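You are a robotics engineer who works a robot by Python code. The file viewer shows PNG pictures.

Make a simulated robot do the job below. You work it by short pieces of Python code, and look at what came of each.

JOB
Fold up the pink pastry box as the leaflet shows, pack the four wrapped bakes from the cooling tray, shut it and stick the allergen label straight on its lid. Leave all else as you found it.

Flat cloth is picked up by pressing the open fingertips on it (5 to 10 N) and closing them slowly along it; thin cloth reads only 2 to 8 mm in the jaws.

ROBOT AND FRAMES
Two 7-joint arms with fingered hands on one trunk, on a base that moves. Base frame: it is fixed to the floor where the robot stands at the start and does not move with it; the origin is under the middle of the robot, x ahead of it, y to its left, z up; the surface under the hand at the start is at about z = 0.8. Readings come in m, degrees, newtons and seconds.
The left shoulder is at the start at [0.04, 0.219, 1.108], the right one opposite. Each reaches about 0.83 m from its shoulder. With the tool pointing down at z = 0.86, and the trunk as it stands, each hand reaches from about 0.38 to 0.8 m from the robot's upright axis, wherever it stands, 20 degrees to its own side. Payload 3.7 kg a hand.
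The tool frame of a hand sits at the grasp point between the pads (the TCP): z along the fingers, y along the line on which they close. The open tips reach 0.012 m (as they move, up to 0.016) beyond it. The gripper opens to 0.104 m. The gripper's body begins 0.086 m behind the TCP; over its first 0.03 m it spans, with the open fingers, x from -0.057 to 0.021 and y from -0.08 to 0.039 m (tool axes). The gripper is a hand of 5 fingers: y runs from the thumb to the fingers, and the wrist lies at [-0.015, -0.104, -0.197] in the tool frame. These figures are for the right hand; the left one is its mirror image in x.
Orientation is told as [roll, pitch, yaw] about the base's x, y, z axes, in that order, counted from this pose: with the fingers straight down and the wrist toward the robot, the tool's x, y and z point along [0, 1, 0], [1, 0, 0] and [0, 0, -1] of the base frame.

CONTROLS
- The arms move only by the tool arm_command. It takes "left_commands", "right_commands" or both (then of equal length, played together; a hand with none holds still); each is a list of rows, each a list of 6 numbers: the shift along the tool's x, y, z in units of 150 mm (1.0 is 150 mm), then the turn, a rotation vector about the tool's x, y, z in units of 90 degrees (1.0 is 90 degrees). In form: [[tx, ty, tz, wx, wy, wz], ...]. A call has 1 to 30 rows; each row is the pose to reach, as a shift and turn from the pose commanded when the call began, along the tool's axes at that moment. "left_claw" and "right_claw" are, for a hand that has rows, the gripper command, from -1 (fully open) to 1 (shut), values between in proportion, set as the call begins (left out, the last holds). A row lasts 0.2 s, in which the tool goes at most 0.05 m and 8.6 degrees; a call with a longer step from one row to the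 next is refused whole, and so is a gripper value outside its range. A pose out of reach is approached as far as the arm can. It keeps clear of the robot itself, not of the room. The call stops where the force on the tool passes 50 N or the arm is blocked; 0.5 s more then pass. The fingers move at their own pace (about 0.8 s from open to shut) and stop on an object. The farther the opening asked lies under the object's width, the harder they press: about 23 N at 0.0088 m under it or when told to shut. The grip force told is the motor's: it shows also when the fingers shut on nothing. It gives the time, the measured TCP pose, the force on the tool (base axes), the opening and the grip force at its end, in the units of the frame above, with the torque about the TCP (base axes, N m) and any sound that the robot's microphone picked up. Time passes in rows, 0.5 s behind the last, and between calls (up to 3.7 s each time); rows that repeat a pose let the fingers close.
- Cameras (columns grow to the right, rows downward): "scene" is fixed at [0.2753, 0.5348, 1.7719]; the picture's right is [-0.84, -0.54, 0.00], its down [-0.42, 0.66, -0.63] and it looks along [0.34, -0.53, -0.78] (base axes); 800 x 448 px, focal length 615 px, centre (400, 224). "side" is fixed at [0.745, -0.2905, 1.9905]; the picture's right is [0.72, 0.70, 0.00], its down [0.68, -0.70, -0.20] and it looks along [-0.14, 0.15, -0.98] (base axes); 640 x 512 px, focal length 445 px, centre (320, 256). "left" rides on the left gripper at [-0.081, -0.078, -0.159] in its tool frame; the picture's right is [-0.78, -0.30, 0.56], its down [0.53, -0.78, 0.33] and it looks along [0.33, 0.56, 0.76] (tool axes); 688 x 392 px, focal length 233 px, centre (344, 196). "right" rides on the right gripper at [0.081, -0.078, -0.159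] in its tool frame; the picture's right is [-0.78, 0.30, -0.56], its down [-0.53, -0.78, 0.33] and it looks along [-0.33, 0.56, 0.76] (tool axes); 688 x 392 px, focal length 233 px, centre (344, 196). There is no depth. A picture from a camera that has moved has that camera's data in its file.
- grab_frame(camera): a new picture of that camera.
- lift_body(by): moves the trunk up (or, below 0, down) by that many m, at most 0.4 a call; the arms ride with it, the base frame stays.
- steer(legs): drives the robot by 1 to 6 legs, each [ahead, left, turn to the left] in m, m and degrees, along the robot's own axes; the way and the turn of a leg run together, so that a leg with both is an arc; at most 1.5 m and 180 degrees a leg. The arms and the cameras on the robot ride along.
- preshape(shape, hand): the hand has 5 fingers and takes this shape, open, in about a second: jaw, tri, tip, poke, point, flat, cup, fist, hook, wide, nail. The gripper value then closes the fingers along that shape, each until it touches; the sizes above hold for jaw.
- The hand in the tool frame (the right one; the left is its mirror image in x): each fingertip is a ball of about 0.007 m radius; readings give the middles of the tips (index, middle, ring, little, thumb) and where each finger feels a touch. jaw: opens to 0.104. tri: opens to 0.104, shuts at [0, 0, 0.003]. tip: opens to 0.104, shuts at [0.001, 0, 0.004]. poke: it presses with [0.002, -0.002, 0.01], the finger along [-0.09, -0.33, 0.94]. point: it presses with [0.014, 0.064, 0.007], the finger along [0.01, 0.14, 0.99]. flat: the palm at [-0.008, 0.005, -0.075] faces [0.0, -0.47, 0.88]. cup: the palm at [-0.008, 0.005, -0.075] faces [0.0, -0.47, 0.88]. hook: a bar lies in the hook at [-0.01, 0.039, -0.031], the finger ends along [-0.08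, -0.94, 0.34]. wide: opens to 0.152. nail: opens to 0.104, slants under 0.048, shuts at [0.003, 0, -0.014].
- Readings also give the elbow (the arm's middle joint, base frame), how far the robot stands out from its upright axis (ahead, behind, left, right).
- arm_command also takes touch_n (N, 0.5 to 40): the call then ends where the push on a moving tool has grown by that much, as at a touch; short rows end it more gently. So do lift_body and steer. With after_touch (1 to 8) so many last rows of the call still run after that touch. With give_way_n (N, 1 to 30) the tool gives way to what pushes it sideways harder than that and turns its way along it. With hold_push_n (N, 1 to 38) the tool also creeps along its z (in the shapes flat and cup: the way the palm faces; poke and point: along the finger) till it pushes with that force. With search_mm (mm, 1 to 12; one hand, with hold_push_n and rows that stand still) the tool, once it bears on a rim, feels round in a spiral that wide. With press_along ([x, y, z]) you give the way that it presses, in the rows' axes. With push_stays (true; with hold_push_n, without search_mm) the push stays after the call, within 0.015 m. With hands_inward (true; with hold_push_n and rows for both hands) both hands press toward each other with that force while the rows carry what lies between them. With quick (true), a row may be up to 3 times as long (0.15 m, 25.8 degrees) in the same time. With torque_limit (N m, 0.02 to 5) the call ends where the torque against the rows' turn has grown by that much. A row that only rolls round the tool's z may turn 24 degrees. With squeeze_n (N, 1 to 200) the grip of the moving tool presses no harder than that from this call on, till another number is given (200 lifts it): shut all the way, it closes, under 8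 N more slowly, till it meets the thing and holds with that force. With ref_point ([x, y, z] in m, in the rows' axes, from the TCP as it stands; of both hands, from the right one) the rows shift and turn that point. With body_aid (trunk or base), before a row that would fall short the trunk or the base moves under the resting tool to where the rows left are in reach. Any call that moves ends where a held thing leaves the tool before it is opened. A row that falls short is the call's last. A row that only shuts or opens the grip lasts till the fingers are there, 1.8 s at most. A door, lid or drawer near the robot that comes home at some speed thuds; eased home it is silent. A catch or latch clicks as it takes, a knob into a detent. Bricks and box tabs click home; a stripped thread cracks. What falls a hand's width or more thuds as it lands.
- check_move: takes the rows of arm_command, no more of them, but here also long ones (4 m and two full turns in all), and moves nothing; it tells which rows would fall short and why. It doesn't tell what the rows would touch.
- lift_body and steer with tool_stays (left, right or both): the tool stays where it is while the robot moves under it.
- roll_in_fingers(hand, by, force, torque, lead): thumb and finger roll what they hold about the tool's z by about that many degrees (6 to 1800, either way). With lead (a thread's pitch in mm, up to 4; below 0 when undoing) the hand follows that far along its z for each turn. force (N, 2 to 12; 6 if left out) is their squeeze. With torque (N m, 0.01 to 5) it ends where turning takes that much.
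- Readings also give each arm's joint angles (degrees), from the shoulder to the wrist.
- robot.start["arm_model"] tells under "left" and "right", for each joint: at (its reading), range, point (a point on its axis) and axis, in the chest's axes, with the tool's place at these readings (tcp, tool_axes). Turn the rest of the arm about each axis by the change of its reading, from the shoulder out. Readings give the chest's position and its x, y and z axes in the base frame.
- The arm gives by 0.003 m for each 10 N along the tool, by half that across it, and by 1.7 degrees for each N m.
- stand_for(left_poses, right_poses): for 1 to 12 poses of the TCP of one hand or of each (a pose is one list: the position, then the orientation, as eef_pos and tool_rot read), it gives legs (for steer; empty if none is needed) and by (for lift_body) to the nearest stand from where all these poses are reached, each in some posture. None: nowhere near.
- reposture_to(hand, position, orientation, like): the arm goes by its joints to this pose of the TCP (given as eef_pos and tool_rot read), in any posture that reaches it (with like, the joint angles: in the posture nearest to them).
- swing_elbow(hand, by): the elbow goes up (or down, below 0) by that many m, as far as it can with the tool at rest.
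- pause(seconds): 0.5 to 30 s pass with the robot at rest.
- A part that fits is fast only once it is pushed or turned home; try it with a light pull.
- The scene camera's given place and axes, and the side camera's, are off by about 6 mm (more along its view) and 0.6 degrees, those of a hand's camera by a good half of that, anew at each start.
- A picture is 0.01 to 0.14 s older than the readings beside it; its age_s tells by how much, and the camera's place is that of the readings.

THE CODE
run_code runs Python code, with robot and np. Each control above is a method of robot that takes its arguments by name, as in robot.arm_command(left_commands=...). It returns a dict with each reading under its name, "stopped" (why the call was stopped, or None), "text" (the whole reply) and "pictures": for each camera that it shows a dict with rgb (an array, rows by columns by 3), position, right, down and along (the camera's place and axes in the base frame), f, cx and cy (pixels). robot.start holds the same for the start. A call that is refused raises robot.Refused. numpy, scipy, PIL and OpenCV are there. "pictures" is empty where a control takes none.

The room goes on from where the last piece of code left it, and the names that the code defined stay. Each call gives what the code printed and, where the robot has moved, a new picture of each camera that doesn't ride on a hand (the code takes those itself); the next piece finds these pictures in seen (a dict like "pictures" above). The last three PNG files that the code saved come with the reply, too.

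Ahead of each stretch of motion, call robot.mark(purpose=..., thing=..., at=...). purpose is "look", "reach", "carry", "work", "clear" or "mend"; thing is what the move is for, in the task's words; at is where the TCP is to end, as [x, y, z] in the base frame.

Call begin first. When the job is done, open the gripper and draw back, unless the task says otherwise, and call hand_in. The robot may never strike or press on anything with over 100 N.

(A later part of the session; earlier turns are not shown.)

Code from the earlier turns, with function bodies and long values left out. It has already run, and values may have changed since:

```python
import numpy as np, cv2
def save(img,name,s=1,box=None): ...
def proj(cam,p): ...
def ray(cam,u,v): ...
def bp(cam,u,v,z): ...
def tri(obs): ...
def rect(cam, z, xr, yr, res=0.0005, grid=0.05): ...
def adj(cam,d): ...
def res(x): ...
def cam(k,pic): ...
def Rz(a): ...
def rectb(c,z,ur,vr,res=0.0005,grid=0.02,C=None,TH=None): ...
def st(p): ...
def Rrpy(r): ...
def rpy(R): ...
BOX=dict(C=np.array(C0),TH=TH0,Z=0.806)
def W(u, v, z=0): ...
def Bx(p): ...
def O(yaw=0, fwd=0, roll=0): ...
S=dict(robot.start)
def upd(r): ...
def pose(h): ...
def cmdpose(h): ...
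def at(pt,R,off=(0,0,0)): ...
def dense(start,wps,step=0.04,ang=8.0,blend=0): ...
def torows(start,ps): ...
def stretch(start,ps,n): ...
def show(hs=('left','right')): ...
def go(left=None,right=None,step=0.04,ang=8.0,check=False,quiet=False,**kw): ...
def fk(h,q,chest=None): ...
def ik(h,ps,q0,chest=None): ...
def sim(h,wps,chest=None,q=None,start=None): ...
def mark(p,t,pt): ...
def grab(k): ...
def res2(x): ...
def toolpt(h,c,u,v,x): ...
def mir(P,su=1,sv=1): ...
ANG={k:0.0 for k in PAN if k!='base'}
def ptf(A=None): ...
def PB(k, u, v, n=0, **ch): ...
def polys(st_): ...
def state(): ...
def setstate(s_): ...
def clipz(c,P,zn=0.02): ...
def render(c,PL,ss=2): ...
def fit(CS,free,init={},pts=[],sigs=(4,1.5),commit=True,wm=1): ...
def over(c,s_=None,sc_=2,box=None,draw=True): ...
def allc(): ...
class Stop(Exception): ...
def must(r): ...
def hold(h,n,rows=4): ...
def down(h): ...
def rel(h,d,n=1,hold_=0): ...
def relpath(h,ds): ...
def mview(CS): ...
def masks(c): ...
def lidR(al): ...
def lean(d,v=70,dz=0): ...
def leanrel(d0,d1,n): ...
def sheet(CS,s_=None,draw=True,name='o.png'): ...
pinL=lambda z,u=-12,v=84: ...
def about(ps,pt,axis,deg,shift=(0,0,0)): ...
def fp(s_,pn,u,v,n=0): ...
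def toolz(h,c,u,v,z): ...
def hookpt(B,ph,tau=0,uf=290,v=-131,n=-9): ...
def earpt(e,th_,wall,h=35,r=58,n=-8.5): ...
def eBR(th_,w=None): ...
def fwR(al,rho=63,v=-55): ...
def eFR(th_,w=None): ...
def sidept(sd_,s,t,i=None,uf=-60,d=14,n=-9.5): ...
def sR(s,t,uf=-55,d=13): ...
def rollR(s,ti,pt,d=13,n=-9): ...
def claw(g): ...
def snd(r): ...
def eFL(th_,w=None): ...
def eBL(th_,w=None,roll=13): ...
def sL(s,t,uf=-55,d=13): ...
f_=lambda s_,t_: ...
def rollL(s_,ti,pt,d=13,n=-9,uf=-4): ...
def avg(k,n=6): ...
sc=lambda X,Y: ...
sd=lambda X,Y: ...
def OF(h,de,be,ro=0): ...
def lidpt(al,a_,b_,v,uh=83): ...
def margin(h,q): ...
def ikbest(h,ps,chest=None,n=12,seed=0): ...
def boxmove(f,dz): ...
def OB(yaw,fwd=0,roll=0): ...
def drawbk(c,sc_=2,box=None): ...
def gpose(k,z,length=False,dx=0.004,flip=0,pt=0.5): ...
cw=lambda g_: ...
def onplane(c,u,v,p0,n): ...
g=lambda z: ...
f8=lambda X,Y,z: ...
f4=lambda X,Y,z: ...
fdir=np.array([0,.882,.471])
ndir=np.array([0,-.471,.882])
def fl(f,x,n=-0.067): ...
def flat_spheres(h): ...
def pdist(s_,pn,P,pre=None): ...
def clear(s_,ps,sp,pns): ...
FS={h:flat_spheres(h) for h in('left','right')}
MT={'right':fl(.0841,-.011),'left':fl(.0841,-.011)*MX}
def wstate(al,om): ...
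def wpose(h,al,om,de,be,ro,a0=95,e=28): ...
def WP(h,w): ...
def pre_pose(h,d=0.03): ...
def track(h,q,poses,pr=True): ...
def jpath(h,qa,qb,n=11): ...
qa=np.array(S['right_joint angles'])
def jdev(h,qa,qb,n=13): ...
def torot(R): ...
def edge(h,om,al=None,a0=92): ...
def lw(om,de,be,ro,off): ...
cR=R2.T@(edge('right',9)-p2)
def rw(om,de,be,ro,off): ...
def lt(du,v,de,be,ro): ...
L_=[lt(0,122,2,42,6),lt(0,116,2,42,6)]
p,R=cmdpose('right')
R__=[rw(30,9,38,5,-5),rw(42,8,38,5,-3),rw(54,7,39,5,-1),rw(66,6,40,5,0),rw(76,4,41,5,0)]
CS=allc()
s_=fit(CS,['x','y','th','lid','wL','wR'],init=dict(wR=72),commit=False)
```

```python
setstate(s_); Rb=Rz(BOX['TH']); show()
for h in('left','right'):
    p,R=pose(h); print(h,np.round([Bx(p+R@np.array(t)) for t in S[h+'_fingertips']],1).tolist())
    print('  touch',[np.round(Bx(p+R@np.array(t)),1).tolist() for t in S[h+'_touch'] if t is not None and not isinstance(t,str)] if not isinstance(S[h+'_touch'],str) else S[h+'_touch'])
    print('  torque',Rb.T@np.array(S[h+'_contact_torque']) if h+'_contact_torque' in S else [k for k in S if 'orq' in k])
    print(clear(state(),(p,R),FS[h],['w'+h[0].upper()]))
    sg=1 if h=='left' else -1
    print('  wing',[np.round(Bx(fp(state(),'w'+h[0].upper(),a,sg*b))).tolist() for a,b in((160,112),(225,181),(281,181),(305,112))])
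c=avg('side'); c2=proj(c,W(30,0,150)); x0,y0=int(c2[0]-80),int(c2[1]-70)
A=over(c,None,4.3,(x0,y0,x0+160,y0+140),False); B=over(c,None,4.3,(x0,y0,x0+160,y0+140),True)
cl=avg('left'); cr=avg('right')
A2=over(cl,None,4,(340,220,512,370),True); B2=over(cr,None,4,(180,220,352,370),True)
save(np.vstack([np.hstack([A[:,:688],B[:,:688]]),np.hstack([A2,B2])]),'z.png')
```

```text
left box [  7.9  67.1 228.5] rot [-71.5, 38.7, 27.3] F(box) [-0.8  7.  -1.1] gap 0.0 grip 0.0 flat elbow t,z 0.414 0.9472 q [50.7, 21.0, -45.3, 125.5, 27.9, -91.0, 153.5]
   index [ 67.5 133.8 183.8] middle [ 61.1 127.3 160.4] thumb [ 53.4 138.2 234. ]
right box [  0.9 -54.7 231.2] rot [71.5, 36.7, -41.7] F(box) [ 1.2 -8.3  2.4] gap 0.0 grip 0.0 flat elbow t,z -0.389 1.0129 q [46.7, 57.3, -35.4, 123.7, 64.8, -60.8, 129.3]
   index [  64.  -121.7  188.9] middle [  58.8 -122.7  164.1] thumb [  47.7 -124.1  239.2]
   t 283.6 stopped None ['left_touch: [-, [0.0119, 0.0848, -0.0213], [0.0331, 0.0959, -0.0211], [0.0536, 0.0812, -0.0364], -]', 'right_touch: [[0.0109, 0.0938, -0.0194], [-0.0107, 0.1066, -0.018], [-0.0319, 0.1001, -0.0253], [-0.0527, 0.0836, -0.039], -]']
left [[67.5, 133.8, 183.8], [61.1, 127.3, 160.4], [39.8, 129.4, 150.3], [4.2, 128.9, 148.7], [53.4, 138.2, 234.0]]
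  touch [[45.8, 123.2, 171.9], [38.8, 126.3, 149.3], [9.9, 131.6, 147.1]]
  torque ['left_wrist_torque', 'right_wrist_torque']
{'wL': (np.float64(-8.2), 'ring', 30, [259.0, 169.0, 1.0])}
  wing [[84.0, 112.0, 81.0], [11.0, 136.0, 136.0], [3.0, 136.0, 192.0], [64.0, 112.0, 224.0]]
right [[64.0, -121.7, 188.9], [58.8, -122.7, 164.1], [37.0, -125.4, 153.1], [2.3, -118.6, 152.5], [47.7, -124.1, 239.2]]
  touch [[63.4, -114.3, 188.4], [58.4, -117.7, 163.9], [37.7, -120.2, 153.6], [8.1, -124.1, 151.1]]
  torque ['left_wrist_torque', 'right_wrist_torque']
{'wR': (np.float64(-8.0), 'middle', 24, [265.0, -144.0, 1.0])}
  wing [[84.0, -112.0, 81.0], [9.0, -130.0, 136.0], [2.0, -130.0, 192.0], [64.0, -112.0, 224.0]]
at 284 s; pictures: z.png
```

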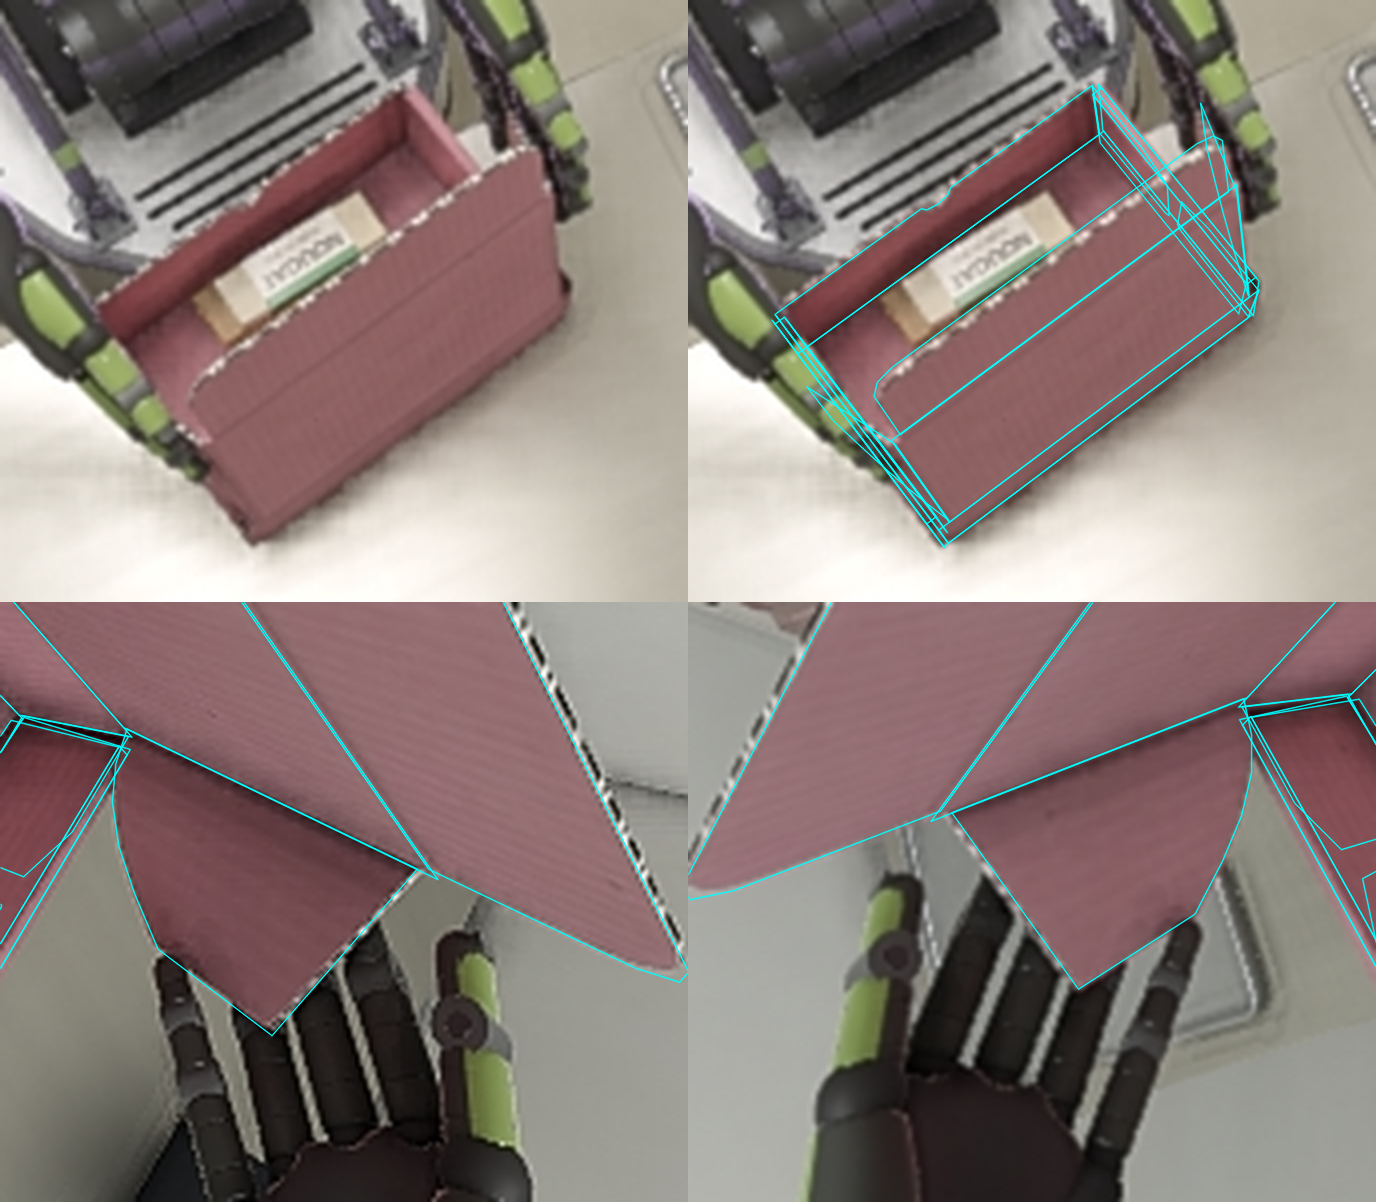

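```python
for h in('right',):
    nm,P,r,t=FS[h]
    for i in range(len(nm)):
        if t[i]==0 and i<125: print(nm[i],np.round([(P[i]-MT[h])@fdir*1000,(P[i]-MT[h])[0]*1000,(P[i]-MT[h])@ndir*1000],1))
def boxat(du,dv,th):
    B0=dict(BOX); c=W(du,dv,0); return dict(C=c[:2].copy(),TH=np.radians(th),Z=BOX['Z'])
class inbox:
    def __init__(s,B): s.B=B
    def __enter__(s): s.o=dict(BOX); BOX.update(s.B)
    def __exit__(s,*a): BOX.update(s.o)
AL0=180-ANG['B']-ANG['lid']; print('alpha',AL0)
def hp(h,al,a,b,v,de,be,ro,al0=82):
    sg=1 if h=='left' else -1
    ps=at(lidpt(al0,a,b,sg*v,uh=84),OF(h,de,be,ro),MT[h])
    return about(ps,W(84,0,78),[0,-1,0],al0-al)
for (du,dv,th) in[(45,0,-8),(45,0,-14),(45,20,-14),(45,0,-20),(60,30,-14),(70,30,-16)]:
  for be in(25,35):
    B=boxat(du,dv,th); out=[]
    for h in('left','right'):
        q=np.array(S[h+'_joint angles']); start=pose(h)
        with inbox(B): wps=[hp(h,al,104,3,117,0,be,12) for al in(82,70,55,42)]
        m=999; et=[]
        for w in wps:
            for ps in dense(start,[w],0.03,8): q,e=ik(h,ps,q); m=min(m,margin(h,q)); et.append(st(fk(h,q)[2][3])[1])
            start=w
            if w is wps[0]: qa=q
        out.append((h[0],round(m),np.round(qa).astype(int).tolist(),np.round(q).astype(int).tolist(),'e%.1f'%e,round(min(et),2)))
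    print((du,dv,th),be,*out,sep='\n    ')
```

```text
index [-11.2  22.7   0. ]
middle [0. 0. 0.]
ring [ -9.7 -21.   -0. ]
little [-35.4 -44.   -0. ]
thumb [-57.5  52.    0. ]
alpha 82.13245876311828
(45, 0, -8)
    25
    ('l', 3, [46, 20, -51, 121, 4, -75, 157], [-13, -13, -19, 110, -62, 11, 142], 'e0.0', np.float64(0.2))
    ('r', 19, [36, 51, -32, 121, 43, -45, 135], [-5, 33, -16, 111, 6, 16, 119], 'e0.0', np.float64(-0.39))
(45, 0, -8)
    35
    ('l', 3, [51, 18, -47, 118, 17, -83, 156], [9, 18, -50, 119, -60, -38, 169], 'e0.0', np.float64(0.38))
    ('r', 17, [47, 50, -36, 117, 54, -57, 135], [-5, 38, -16, 120, 8, 0, 126], 'e0.0', np.float64(-0.38))
(45, 0, -14)
    25
    ('l', 3, [45, 23, -48, 119, 12, -67, 151], [-7, -3, -21, 110, -60, 8, 151], 'e0.0', np.float64(0.26))
    ('r', 15, [35, 48, -31, 125, 32, -52, 144], [-10, 22, -11, 115, -15, 11, 130], 'e0.0', np.float64(-0.39))
(45, 0, -14)
    35
    ('l', 4, [51, 20, -44, 115, 24, -76, 149], [10, 22, -46, 119, -53, -29, 168], 'e0.0', np.float64(0.4))
    ('r', 12, [46, 49, -35, 121, 45, -62, 144], [-9, 30, -14, 124, -15, -7, 141], 'e0.0', np.float64(-0.38))
(45, 20, -14)
    25
    ('l', 11, [44, 26, -46, 121, 14, -66, 150], [-7, 1, -21, 111, -54, 8, 148], 'e0.0', np.float64(0.28))
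    ('r', 14, [36, 45, -33, 126, 29, -55, 145], [-10, 18, -12, 115, -21, 10, 133], 'e0.0', np.float64(-0.38))
(45, 20, -14)
    35
    ('l', 10, [50, 23, -43, 117, 27, -76, 148], [5, 21, -39, 120, -48, -23, 162], 'e0.0', np.float64(0.39))
    ('r', 12, [47, 45, -37, 122, 42, -64, 146], [-8, 29, -18, 125, -22, -9, 145], 'e0.0', np.float64(-0.37))
(45, 0, -20)
    25
    ('l', 21, [46, 25, -46, 117, 21, -60, 144], [-1, 9, -26, 108, -32, 6, 135], 'e0.0', np.float64(0.33))
    ('r', 11, [34, 46, -33, 129, 22, -60, 151], [-14, 11, -7, 118, -38, 10, 143], 'e0.0', np.float64(-0.39))
(45, 0, -20)
    35
    ('l', 20, [52, 21, -43, 112, 32, -71, 142], [6, 18, -35, 117, -26, -15, 142], 'e0.0', np.float64(0.38))
    ('r', 9, [45, 47, -36, 125, 37, -68, 152], [-10, 28, -18, 127, -42, -15, 161], 'e0.0', np.float64(-0.38))
(60, 30, -14)
    25
    ('l', 18, [44, 27, -44, 119, 17, -63, 148], [-5, 4, -21, 110, -46, 7, 144], 'e0.0', np.float64(0.3))
    ('r', 17, [38, 42, -35, 123, 28, -56, 145], [-7, 17, -14, 113, -22, 9, 133], 'e0.0', np.float64(-0.38))
(60, 30, -14)
    35
    ('l', 18, [50, 24, -41, 115, 29, -74, 146], [4, 19, -35, 119, -40, -19, 154], 'e0.0', np.float64(0.38))
    ('r', 15, [49, 42, -38, 119, 41, -65, 146], [-4, 27, -20, 122, -23, -10, 146], 'e0.0', np.float64(-0.37))
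(70, 30, -16)
    25
    ('l', 21, [45, 27, -43, 116, 20, -60, 145], [-1, 8, -22, 108, -34, 7, 137], 'e0.0', np.float64(0.32))
    ('r', 18, [39, 40, -36, 122, 25, -57, 146], [-7, 13, -13, 112, -29, 8, 136], 'e0.0', np.float64(-0.38))
(70, 30, -16)
    35
    ('l', 21, [51, 24, -41, 112, 32, -71, 143], [5, 19, -32, 117, -28, -15, 144], 'e0.0', np.float64(0.38))
    ('r', 15, [50, 41, -39, 118, 38, -66, 147], [-3, 26, -22, 121, -30, -13, 151], 'e0.0', np.float64(-0.37))
at 284 s; pictures: none, as the robot has not moved
```

```python
c0=W(0,0,0); dth=-16-np.degrees(BOX['TH']); N=12
P0_={h:cmdpose(h) for h in('left','right')}
ss=lambda x:x*x*(3-2*x)
WL={h:[about(P0_[h],c0,[0,0,1],dth*f,np.array([60,22,2.5 if h=='right' else 1.0])*[f,f,min(1,4*f)]) for f in[0.5*ss(i/N)+0.5*i/N for i in range(1,N+1)]] for h in P0_}
Bn=boxat(60,22,-16)
mark('carry','pastry box, back from the table edge',WL['right'][-1][0])
r=upd(robot.arm_command(left_commands=torows(P0_['left'],WL['left']),right_commands=torows(P0_['right'],WL['right'])))
BOX.update(Bn); Rb=Rz(BOX['TH'])
CS=allc(); s_=fit(CS,['x','y','th','lid','wL','wR'],commit=True); sheet(CS,s_); show(); print(Bn)
```

```text
{'x': 518.3, 'y': -98.0, 'th': -18.0, 'lid': 9.7, 'wL': 77.8, 'wR': 66.7}
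left box [ 12.   56.7 229.1] rot [-70.7, 37.9, 20.2] F(box) [-0.9  8.7  0.5] gap 0.0 grip 0.1 flat elbow t,z 0.44 0.9663 q [53.8, 25.7, -40.7, 109.9, 41.7, -76.3, 136.1]
   index [ 68.8 126.7 185.8] middle [ 62.6 123.6 160.9] thumb [ 54.3 129.7 236.1]
right box [  4.9 -64.1 232.6] rot [71.0, 37.3, -50.3] F(box) [-2.1 -9.7  2.2] gap 0.0 grip 0.1 flat elbow t,z -0.339 0.9999 q [53.1, 45.3, -40.5, 118.0, 51.3, -69.4, 139.3]
   index [  68.6 -123.1  189.6] middle [  63.1 -126.9  165.2] thumb [  53.8 -132.1  240. ]
   t 286.6 stopped None ['left_touch: [-, -, [0.0326, 0.0961, -0.0234], [0.0521, 0.08, -0.0376], -]', 'right_touch: [-, -, [-0.0334, 0.0971, -0.0235], [-0.0526, 0.0816, -0.0372], -]']
{'C': array([ 0.51877953, -0.11004138]), 'TH': np.float64(-0.2792526803190927), 'Z': 0.802}
at 287 s; pictures: scene, side, o.png
```

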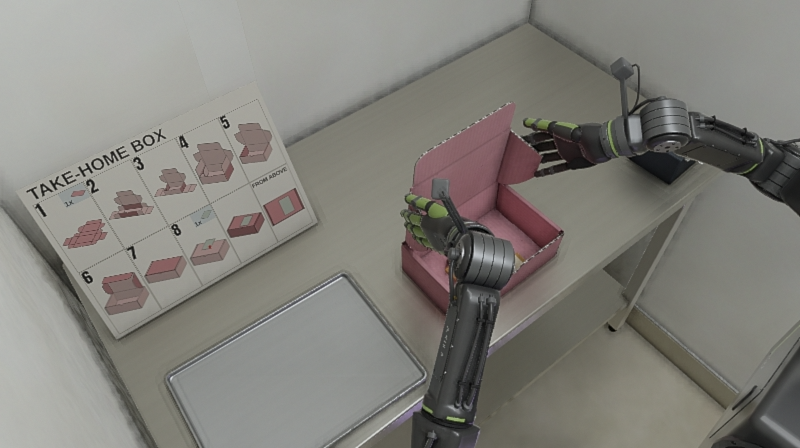

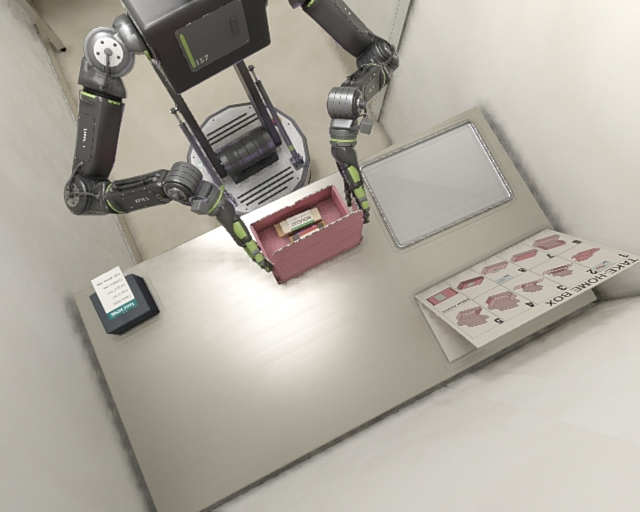

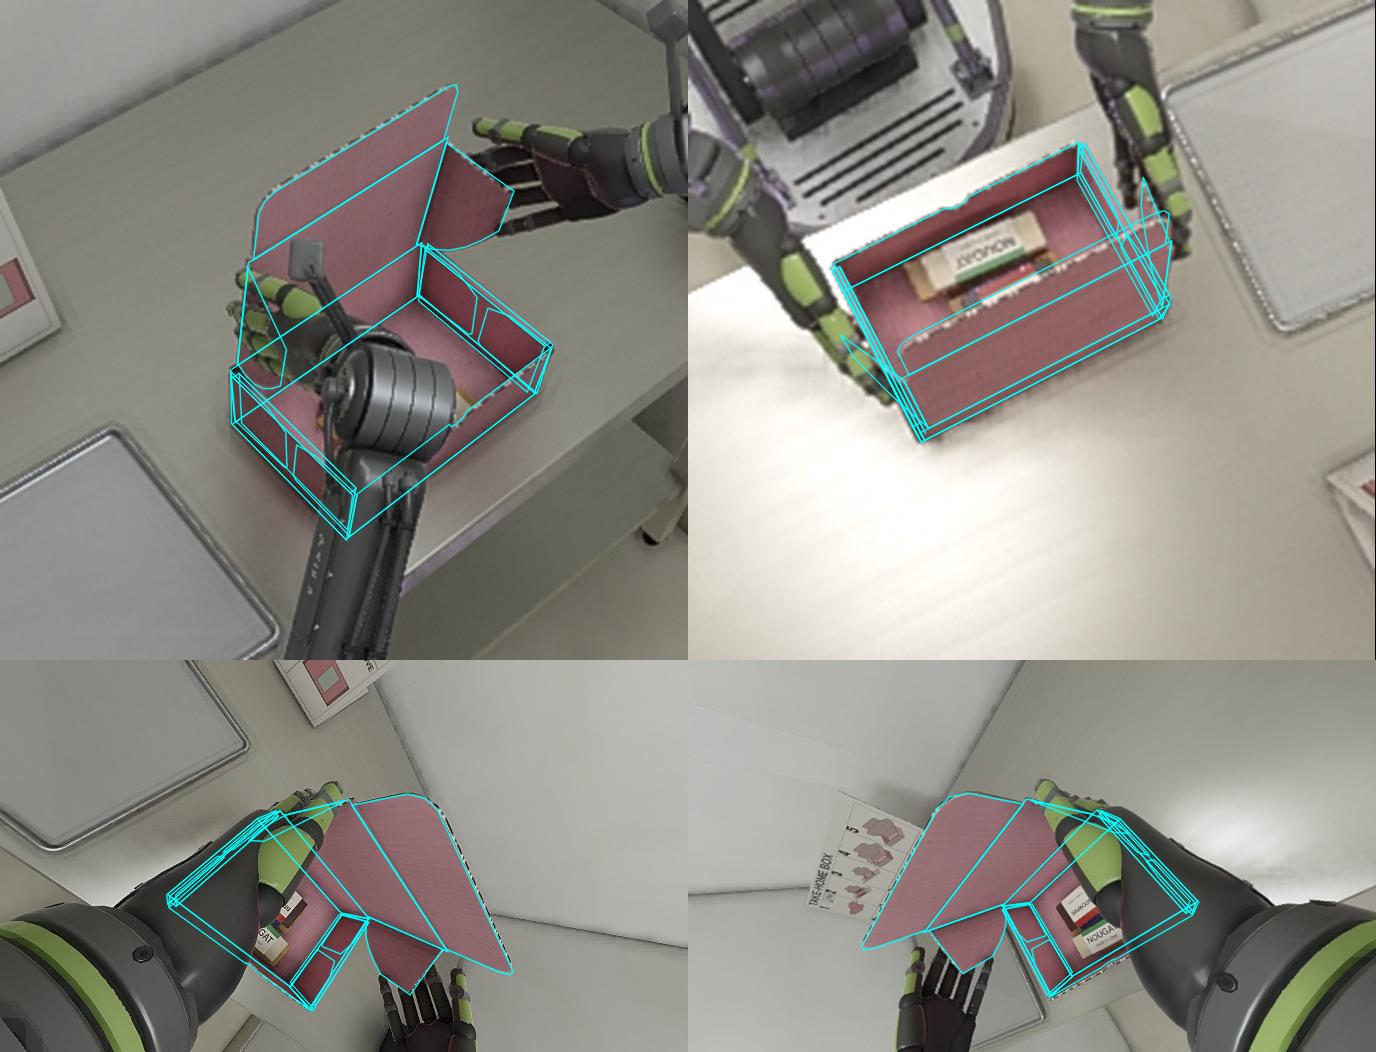

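```python
Rb=Rz(BOX['TH'])
NOM={h:[FS[h][1][i] for i in range(0,125,25)] for h in FS}
def fingers():
  for h in('left','right'):
    p,R=pose(h); T_=np.array(S[h+'_fingertips'])
    print(h,'tips',np.round([Bx(p+R@t) for t in T_],1).tolist())
    print('   defl n',np.round([(T_[i]-NOM[h][i])@ndir*1000 for i in range(5)],1),'x',np.round([(T_[i]-NOM[h][i])[0]*1000 for i in range(5)],1))
    print('   touch',[np.round(Bx(p+R@np.array(t)),1).tolist() if t is not None else None for t in S[h+'_touch']])
    Fv=np.array(S[h+'_contact_force']); Tq=np.array(S[h+'_wrist_torque']); cp=p+np.cross(Fv,Tq)/(Fv@Fv)
    f=Rb@[0,1,0]; c=Bx(cp); Fb=Rb.T@Fv; c=c+Fb*((118 if h=='left' else -118)-c[1])/Fb[1]
    print('   F',np.round(Fb,1),'cop',np.round(c,1))
    sg=1 if h=='left' else -1
    print('   wing',[np.round(Bx(fp(state(),'w'+h[0].upper(),a,sg*b))).tolist() for a,b in((160,112),(225,181),(281,181),(305,112))])
fingers()
c=avg('side'); c2=proj(c,W(30,0,150)); x0,y0=int(c2[0]-80),int(c2[1]-70)
A=over(c,None,4.3,(x0,y0,x0+160,y0+140),False); 
c=avg('scene'); c2=proj(c,W(30,-120,160)); x0,y0=int(c2[0]-60),int(c2[1]-55)
B=over(c,None,5.8,(x0,y0,x0+120,y0+104),False)
cl=avg('left'); cr=avg('right')
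A2=over(cl,None,6,(365,260,480,360),False); B2=over(cr,None,6,(215,250,330,350),False)
save(np.vstack([np.hstack([A[:600,:688],B[:600,:688]]),np.hstack([A2[:,:688],B2[:,:688]])]),'z.png')
```

```text
left tips [[68.8, 126.7, 185.8], [62.6, 123.6, 160.9], [41.6, 124.6, 151.3], [7.7, 118.7, 152.0], [54.3, 129.7, 236.1]]
   defl n [-0.5  0.6 -2.7  0.4 -1.7] x [-0.5 -0.2 -0.3 -0.9  0.6]
   touch [None, None, [40.1, 120.7, 151.9], [11.2, 123.2, 151.0], None]
   F [-0.9  8.7  0.5] cop [ 69.7 118.  150.2]
   wing [[84.0, 112.0, 81.0], [11.0, 127.0, 139.0], [5.0, 127.0, 194.0], [70.0, 112.0, 225.0]]
right tips [[68.6, -123.1, 189.6], [63.1, -126.9, 165.2], [41.8, -127.8, 155.5], [7.1, -126.2, 155.0], [53.8, -132.1, 240.0]]
   defl n [ 4.5 -0.6 -1.7  0.6 -1.4] x [-0.3  0.6  0.3  0.  -1.1]
   touch [None, None, [40.3, -125.6, 154.7], [12.6, -130.8, 153.2], None]
   F [-2.1 -9.7  2.2] cop [  62.8 -118.   154.7]
   wing [[84.0, -112.0, 81.0], [15.0, -139.0, 139.0], [9.0, -139.0, 195.0], [70.0, -112.0, 225.0]]
at 287 s; pictures: z.png
```

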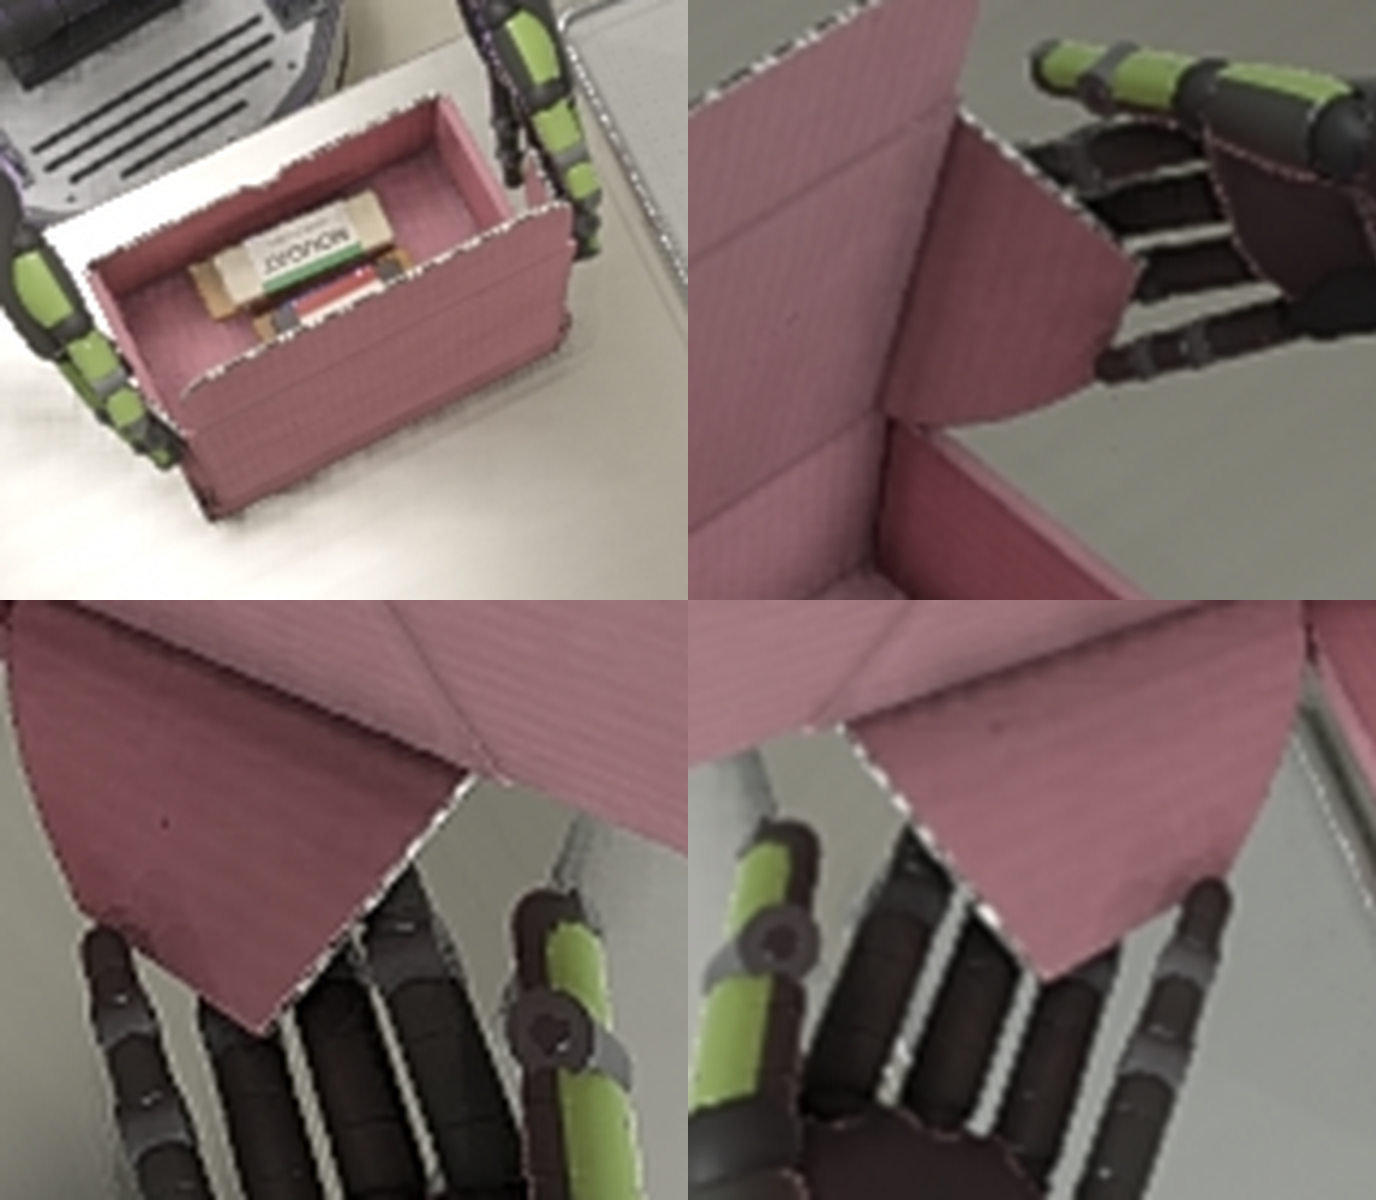

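```python
AL0=180-ANG['B']-ANG['lid']; print(AL0)
def mt(h,u,v,z,de,be,ro): return at(W(u,v*(1 if h=='left' else -1),z),OF(h,de,be,ro),MT[h])
WL={}
for h,v0,z0,d0 in(('left',121.5,161,0),('right',125,165,6)):
    WL[h]=[mt(h,63,v0+7,z0,d0,41.5,5),mt(h,66,v0+17,z0,d0*.8,41.5,4),mt(h,72,v0+31,z0+1,d0*.6,41,2),mt(h,75,v0+45,z0+3,d0*.4,39,0),mt(h,76,186,z0+10,0,36,0),
           hp(h,AL0,106,-14,191,0,32,2,AL0),hp(h,AL0,116,-28,188,0,28,4,AL0)]
    print(np.round(Bx(cmdpose(h)[0]+cmdpose(h)[1]@MT[h]),1),[np.round(Bx(p+R@MT[h])).tolist() for p,R in WL[h]])
    sim(h,WL[h][-3:])
mark('mend','lid wings: free the little fingers and grip anew',WL['right'][-1][0])
r=go(WL['left'],WL['right'],step=0.012,ang=4)
CS=allc(); s_=fit(CS,['x','y','th','lid','wL','wR'],init=dict(wL=40,wR=40),commit=True); sheet(CS,s_); show()
```

```text
84.25594938498719
[ 62.6 121.8 160.6] [[63.0, 128.0, 161.0], [66.0, 138.0, 161.0], [72.0, 153.0, 162.0], [75.0, 166.0, 164.0], [76.0, 186.0, 171.0], [87.0, 191.0, 185.0], [100.0, 188.0, 196.0]]
left [ 51.  35. -36. 109.  50. -68. 122.] err 0.0 elbow [0.33 0.39 0.97] t 0.48
left [ 50.  35. -35. 109.  48. -64. 122.] err 0.0 elbow [0.33 0.4  0.97] t 0.48
left [ 48.  34. -35. 109.  44. -60. 122.] err 0.0 elbow [0.33 0.39 0.96] t 0.48
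[  63.  -123.5  164.6] [[63.0, -132.0, 165.0], [66.0, -142.0, 165.0], [72.0, -156.0, 166.0], [75.0, -170.0, 168.0], [76.0, -186.0, 175.0], [87.0, -191.0, 185.0], [100.0, -188.0, 196.0]]
right [ 49.  54. -38. 118.  52. -62. 133.] err 0.0 elbow [ 0.08 -0.43  1.01] t -0.38
right [ 47.  54. -36. 118.  49. -58. 134.] err 0.0 elbow [ 0.08 -0.43  1.01] t -0.38
right [ 46.  53. -36. 117.  44. -55. 135.] err 0.0 elbow [ 0.08 -0.43  1.  ] t -0.37
left box [ 33.4 120.7 250.1] rot [-80.9, 27.2, 11.4] F(box) [-0.5  0.5  0.6] gap 0.0 grip 0.0 flat elbow t,z 0.479 0.9577 q [47.3, 33.9, -33.0, 108.0, 46.7, -58.4, 119.8]
   index [102.9 186.3 220.5] middle [102.5 182.8 194.8] thumb [ 77.2 191.4 265.9]
right box [  32.9 -119.8  251.4] rot [80.4, 26.8, -47.8] F(box) [ 0.7  0.1 -0.4] gap 0.0 grip 0.0 flat elbow t,z -0.377 0.9994 q [45.4, 52.9, -35.3, 117.3, 45.5, -53.3, 134.6]
   index [ 102.3 -180.8  222.1] middle [ 102.3 -183.9  197.1] thumb [  76.1 -190.1  267.7]
   t 290.1 stopped None []
{'x': 526.4, 'y': -99.0, 'th': -17.7, 'lid': 8.2, 'wL': 53.9, 'wR': 49.5}
left box [ 26.1 119.  250.1] rot [-80.9, 27.2, 11.4] F(box) [-0.5  0.5  0.6] gap 0.0 grip 0.0 flat elbow t,z 0.479 0.9577 q [47.3, 33.9, -33.0, 108.0, 46.7, -58.4, 119.8]
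   index [ 95.9 184.2 220.5] middle [ 95.5 180.7 194.8] thumb [ 70.3 189.5 265.9]
right box [  24.2 -121.5  251.4] rot [80.4, 26.8, -47.8] F(box) [ 0.7  0.1 -0.4] gap 0.0 grip 0.0 flat elbow t,z -0.377 0.9994 q [45.4, 52.9, -35.3, 117.3, 45.5, -53.3, 134.6]
   index [  93.2 -182.9  222.1] middle [  93.3 -186.   197.1] thumb [  67.  -192.   267.7]
   t 290.1 stopped None []
at 290 s; pictures: scene, side, o.png
```

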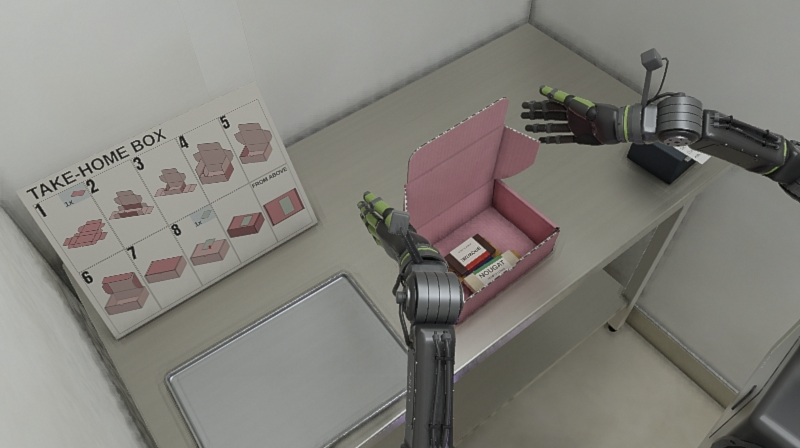

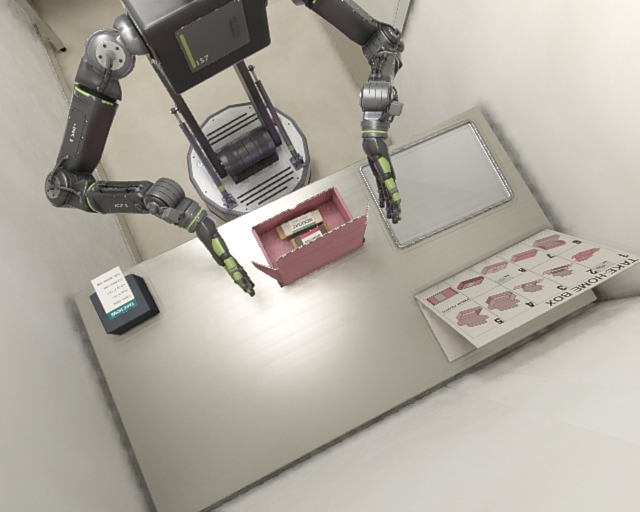

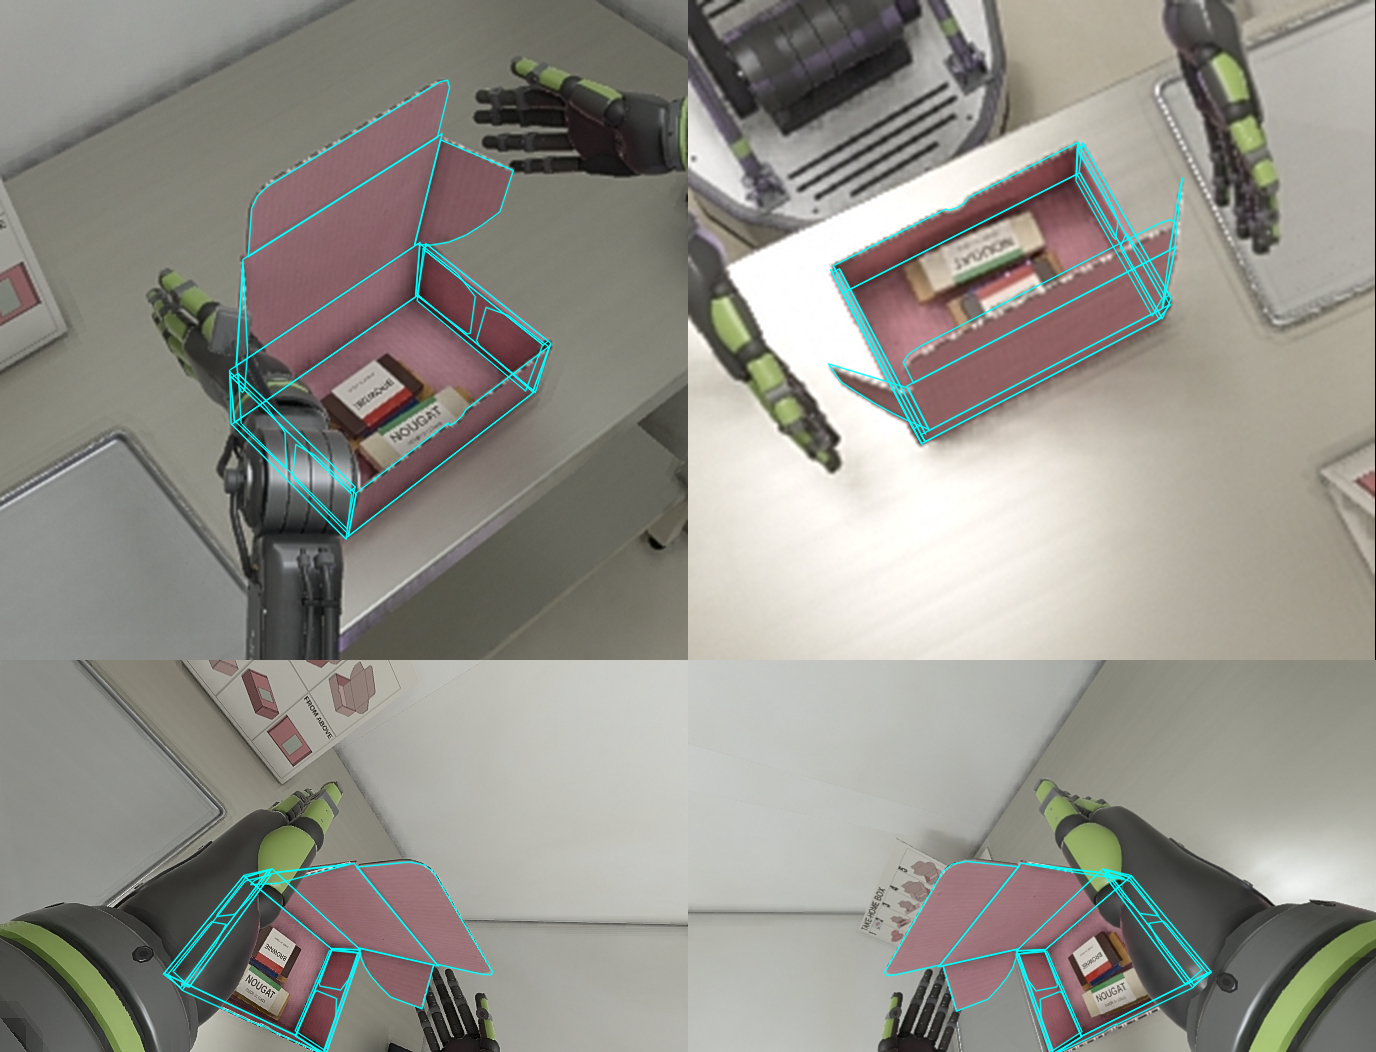

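```python
AL0=180-ANG['B']-ANG['lid']; Rb=Rz(BOX['TH']); print(AL0)
CMD={h:pose(h) for h in('left','right')}
def go2(left=None,right=None,step=0.04,ang=8.0,quiet=False,**kw):
    # like go, but from the tracked commanded poses
    pl={h:dense(CMD[h],w,step,ang) for h,w in(('left',left),('right',right)) if w is not None}
    n=max(len(v) for v in pl.values()); pl={h:stretch(CMD[h],v,n) for h,v in pl.items()}
    k=int(np.ceil(n/30)); m=int(np.ceil(n/k))
    for i in range(0,n,m):
        r=upd(robot.arm_command(**{h+'_commands':torows(CMD[h],v[i:i+m]) for h,v in pl.items()},**kw))
        for h,v in pl.items(): CMD[h]=v[i:i+m][-1] if not r['stopped'] else cmdpose(h)
        if r['stopped']: break
    if not quiet: show(list(pl))
    return r
WL={h:[hp(h,AL0,116,b,v,0,28,ro,AL0) for b,v,ro in((-18,170,4),(-17,160,4),(-9,146,5.5),(-4,133,7),(-2,125,8.5),(-2,118,9))] for h in CMD}
mark('work','lid wings of the pastry box',WL['right'][-1][0])
r=go2(WL['left'],WL['right'],step=0.007,ang=3,quiet=True)
CS=allc(); s_=fit(CS,['x','y','th','lid','wL','wR'],init=dict(wL=93,wR=93),commit=True); sheet(CS,s_); Rb=Rz(BOX['TH']); show(); fingers()
```

```text
85.81691568411651
{'x': 527.7, 'y': -96.7, 'th': -18.3, 'lid': 8.2, 'wL': 101.0, 'wR': 95.6}
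left box [ 13.9  52.4 249.2] rot [-82.9, 28.3, 15.0] F(box) [0.9 2.5 0.1] gap 0.0 grip 0.1 flat elbow t,z 0.429 0.9358 q [46.8, 23.9, -37.3, 113.0, 29.0, -65.8, 133.6]
   index [ 77.6 122.5 217.1] middle [ 77.7 119.  191. ] thumb [ 51.6 127.1 262.3]
right box [ 12.3 -55.3 251.5] rot [83.1, 28.5, -50.0] F(box) [ 0.2 -3.6 -0.2] gap 0.0 grip 0.0 flat elbow t,z -0.321 0.9693 q [46.8, 40.5, -39.1, 121.2, 29.6, -64.5, 146.4]
   index [  77.6 -119.5  219.1] middle [  77.9 -120.3  193.6] thumb [  51.6 -128.6  263.9]
   t 293.2 stopped None ['left_touch: [-, [0.0111, 0.1037, -0.014], [0.0334, 0.0961, -0.0201], [0.055, 0.0732, -0.0311], -]', 'right_touch: [-, -, [-0.0317, 0.095, -0.0191], [-0.0567, 0.0723, -0.0319], -]']
left tips [[77.6, 122.5, 217.1], [77.7, 119.0, 191.0], [59.2, 116.8, 177.8], [26.1, 111.6, 169.9], [51.6, 127.1, 262.3]]
   defl n [-0.5 -0.4 -1.5 -0.5 -1.7] x [-0.5  0.1 -0.5 -0.5  0.6]
   touch [None, [78.1, 112.9, 191.9], [59.2, 111.0, 176.6], [27.0, 106.1, 169.8], None]
   F [0.9 2.5 0.1] cop [ 79.8 118.  166.1]
   wing [[84.0, 112.0, 81.0], [12.0, 99.0, 141.0], [8.0, 99.0, 197.0], [74.0, 112.0, 225.0]]
right tips [[77.6, -119.5, 219.1], [77.9, -120.3, 193.6], [60.2, -114.6, 178.9], [23.9, -114.3, 170.7], [51.6, -128.6, 263.9]]
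   defl n [ 3.4 -0.6  1.9 -1.3 -1.4] x [-0.1  0.6 -0.3 -1.4 -1.1]
   touch [None, None, [59.5, -111.2, 180.5], [24.9, -108.3, 170.9], None]
   F [ 0.2 -3.6 -0.2] cop [  32.5 -118.   191. ]
   wing [[84.0, -112.0, 81.0], [11.0, -105.0, 141.0], [7.0, -105.0, 196.0], [74.0, -112.0, 225.0]]
at 293 s; pictures: scene, side, o.png
```

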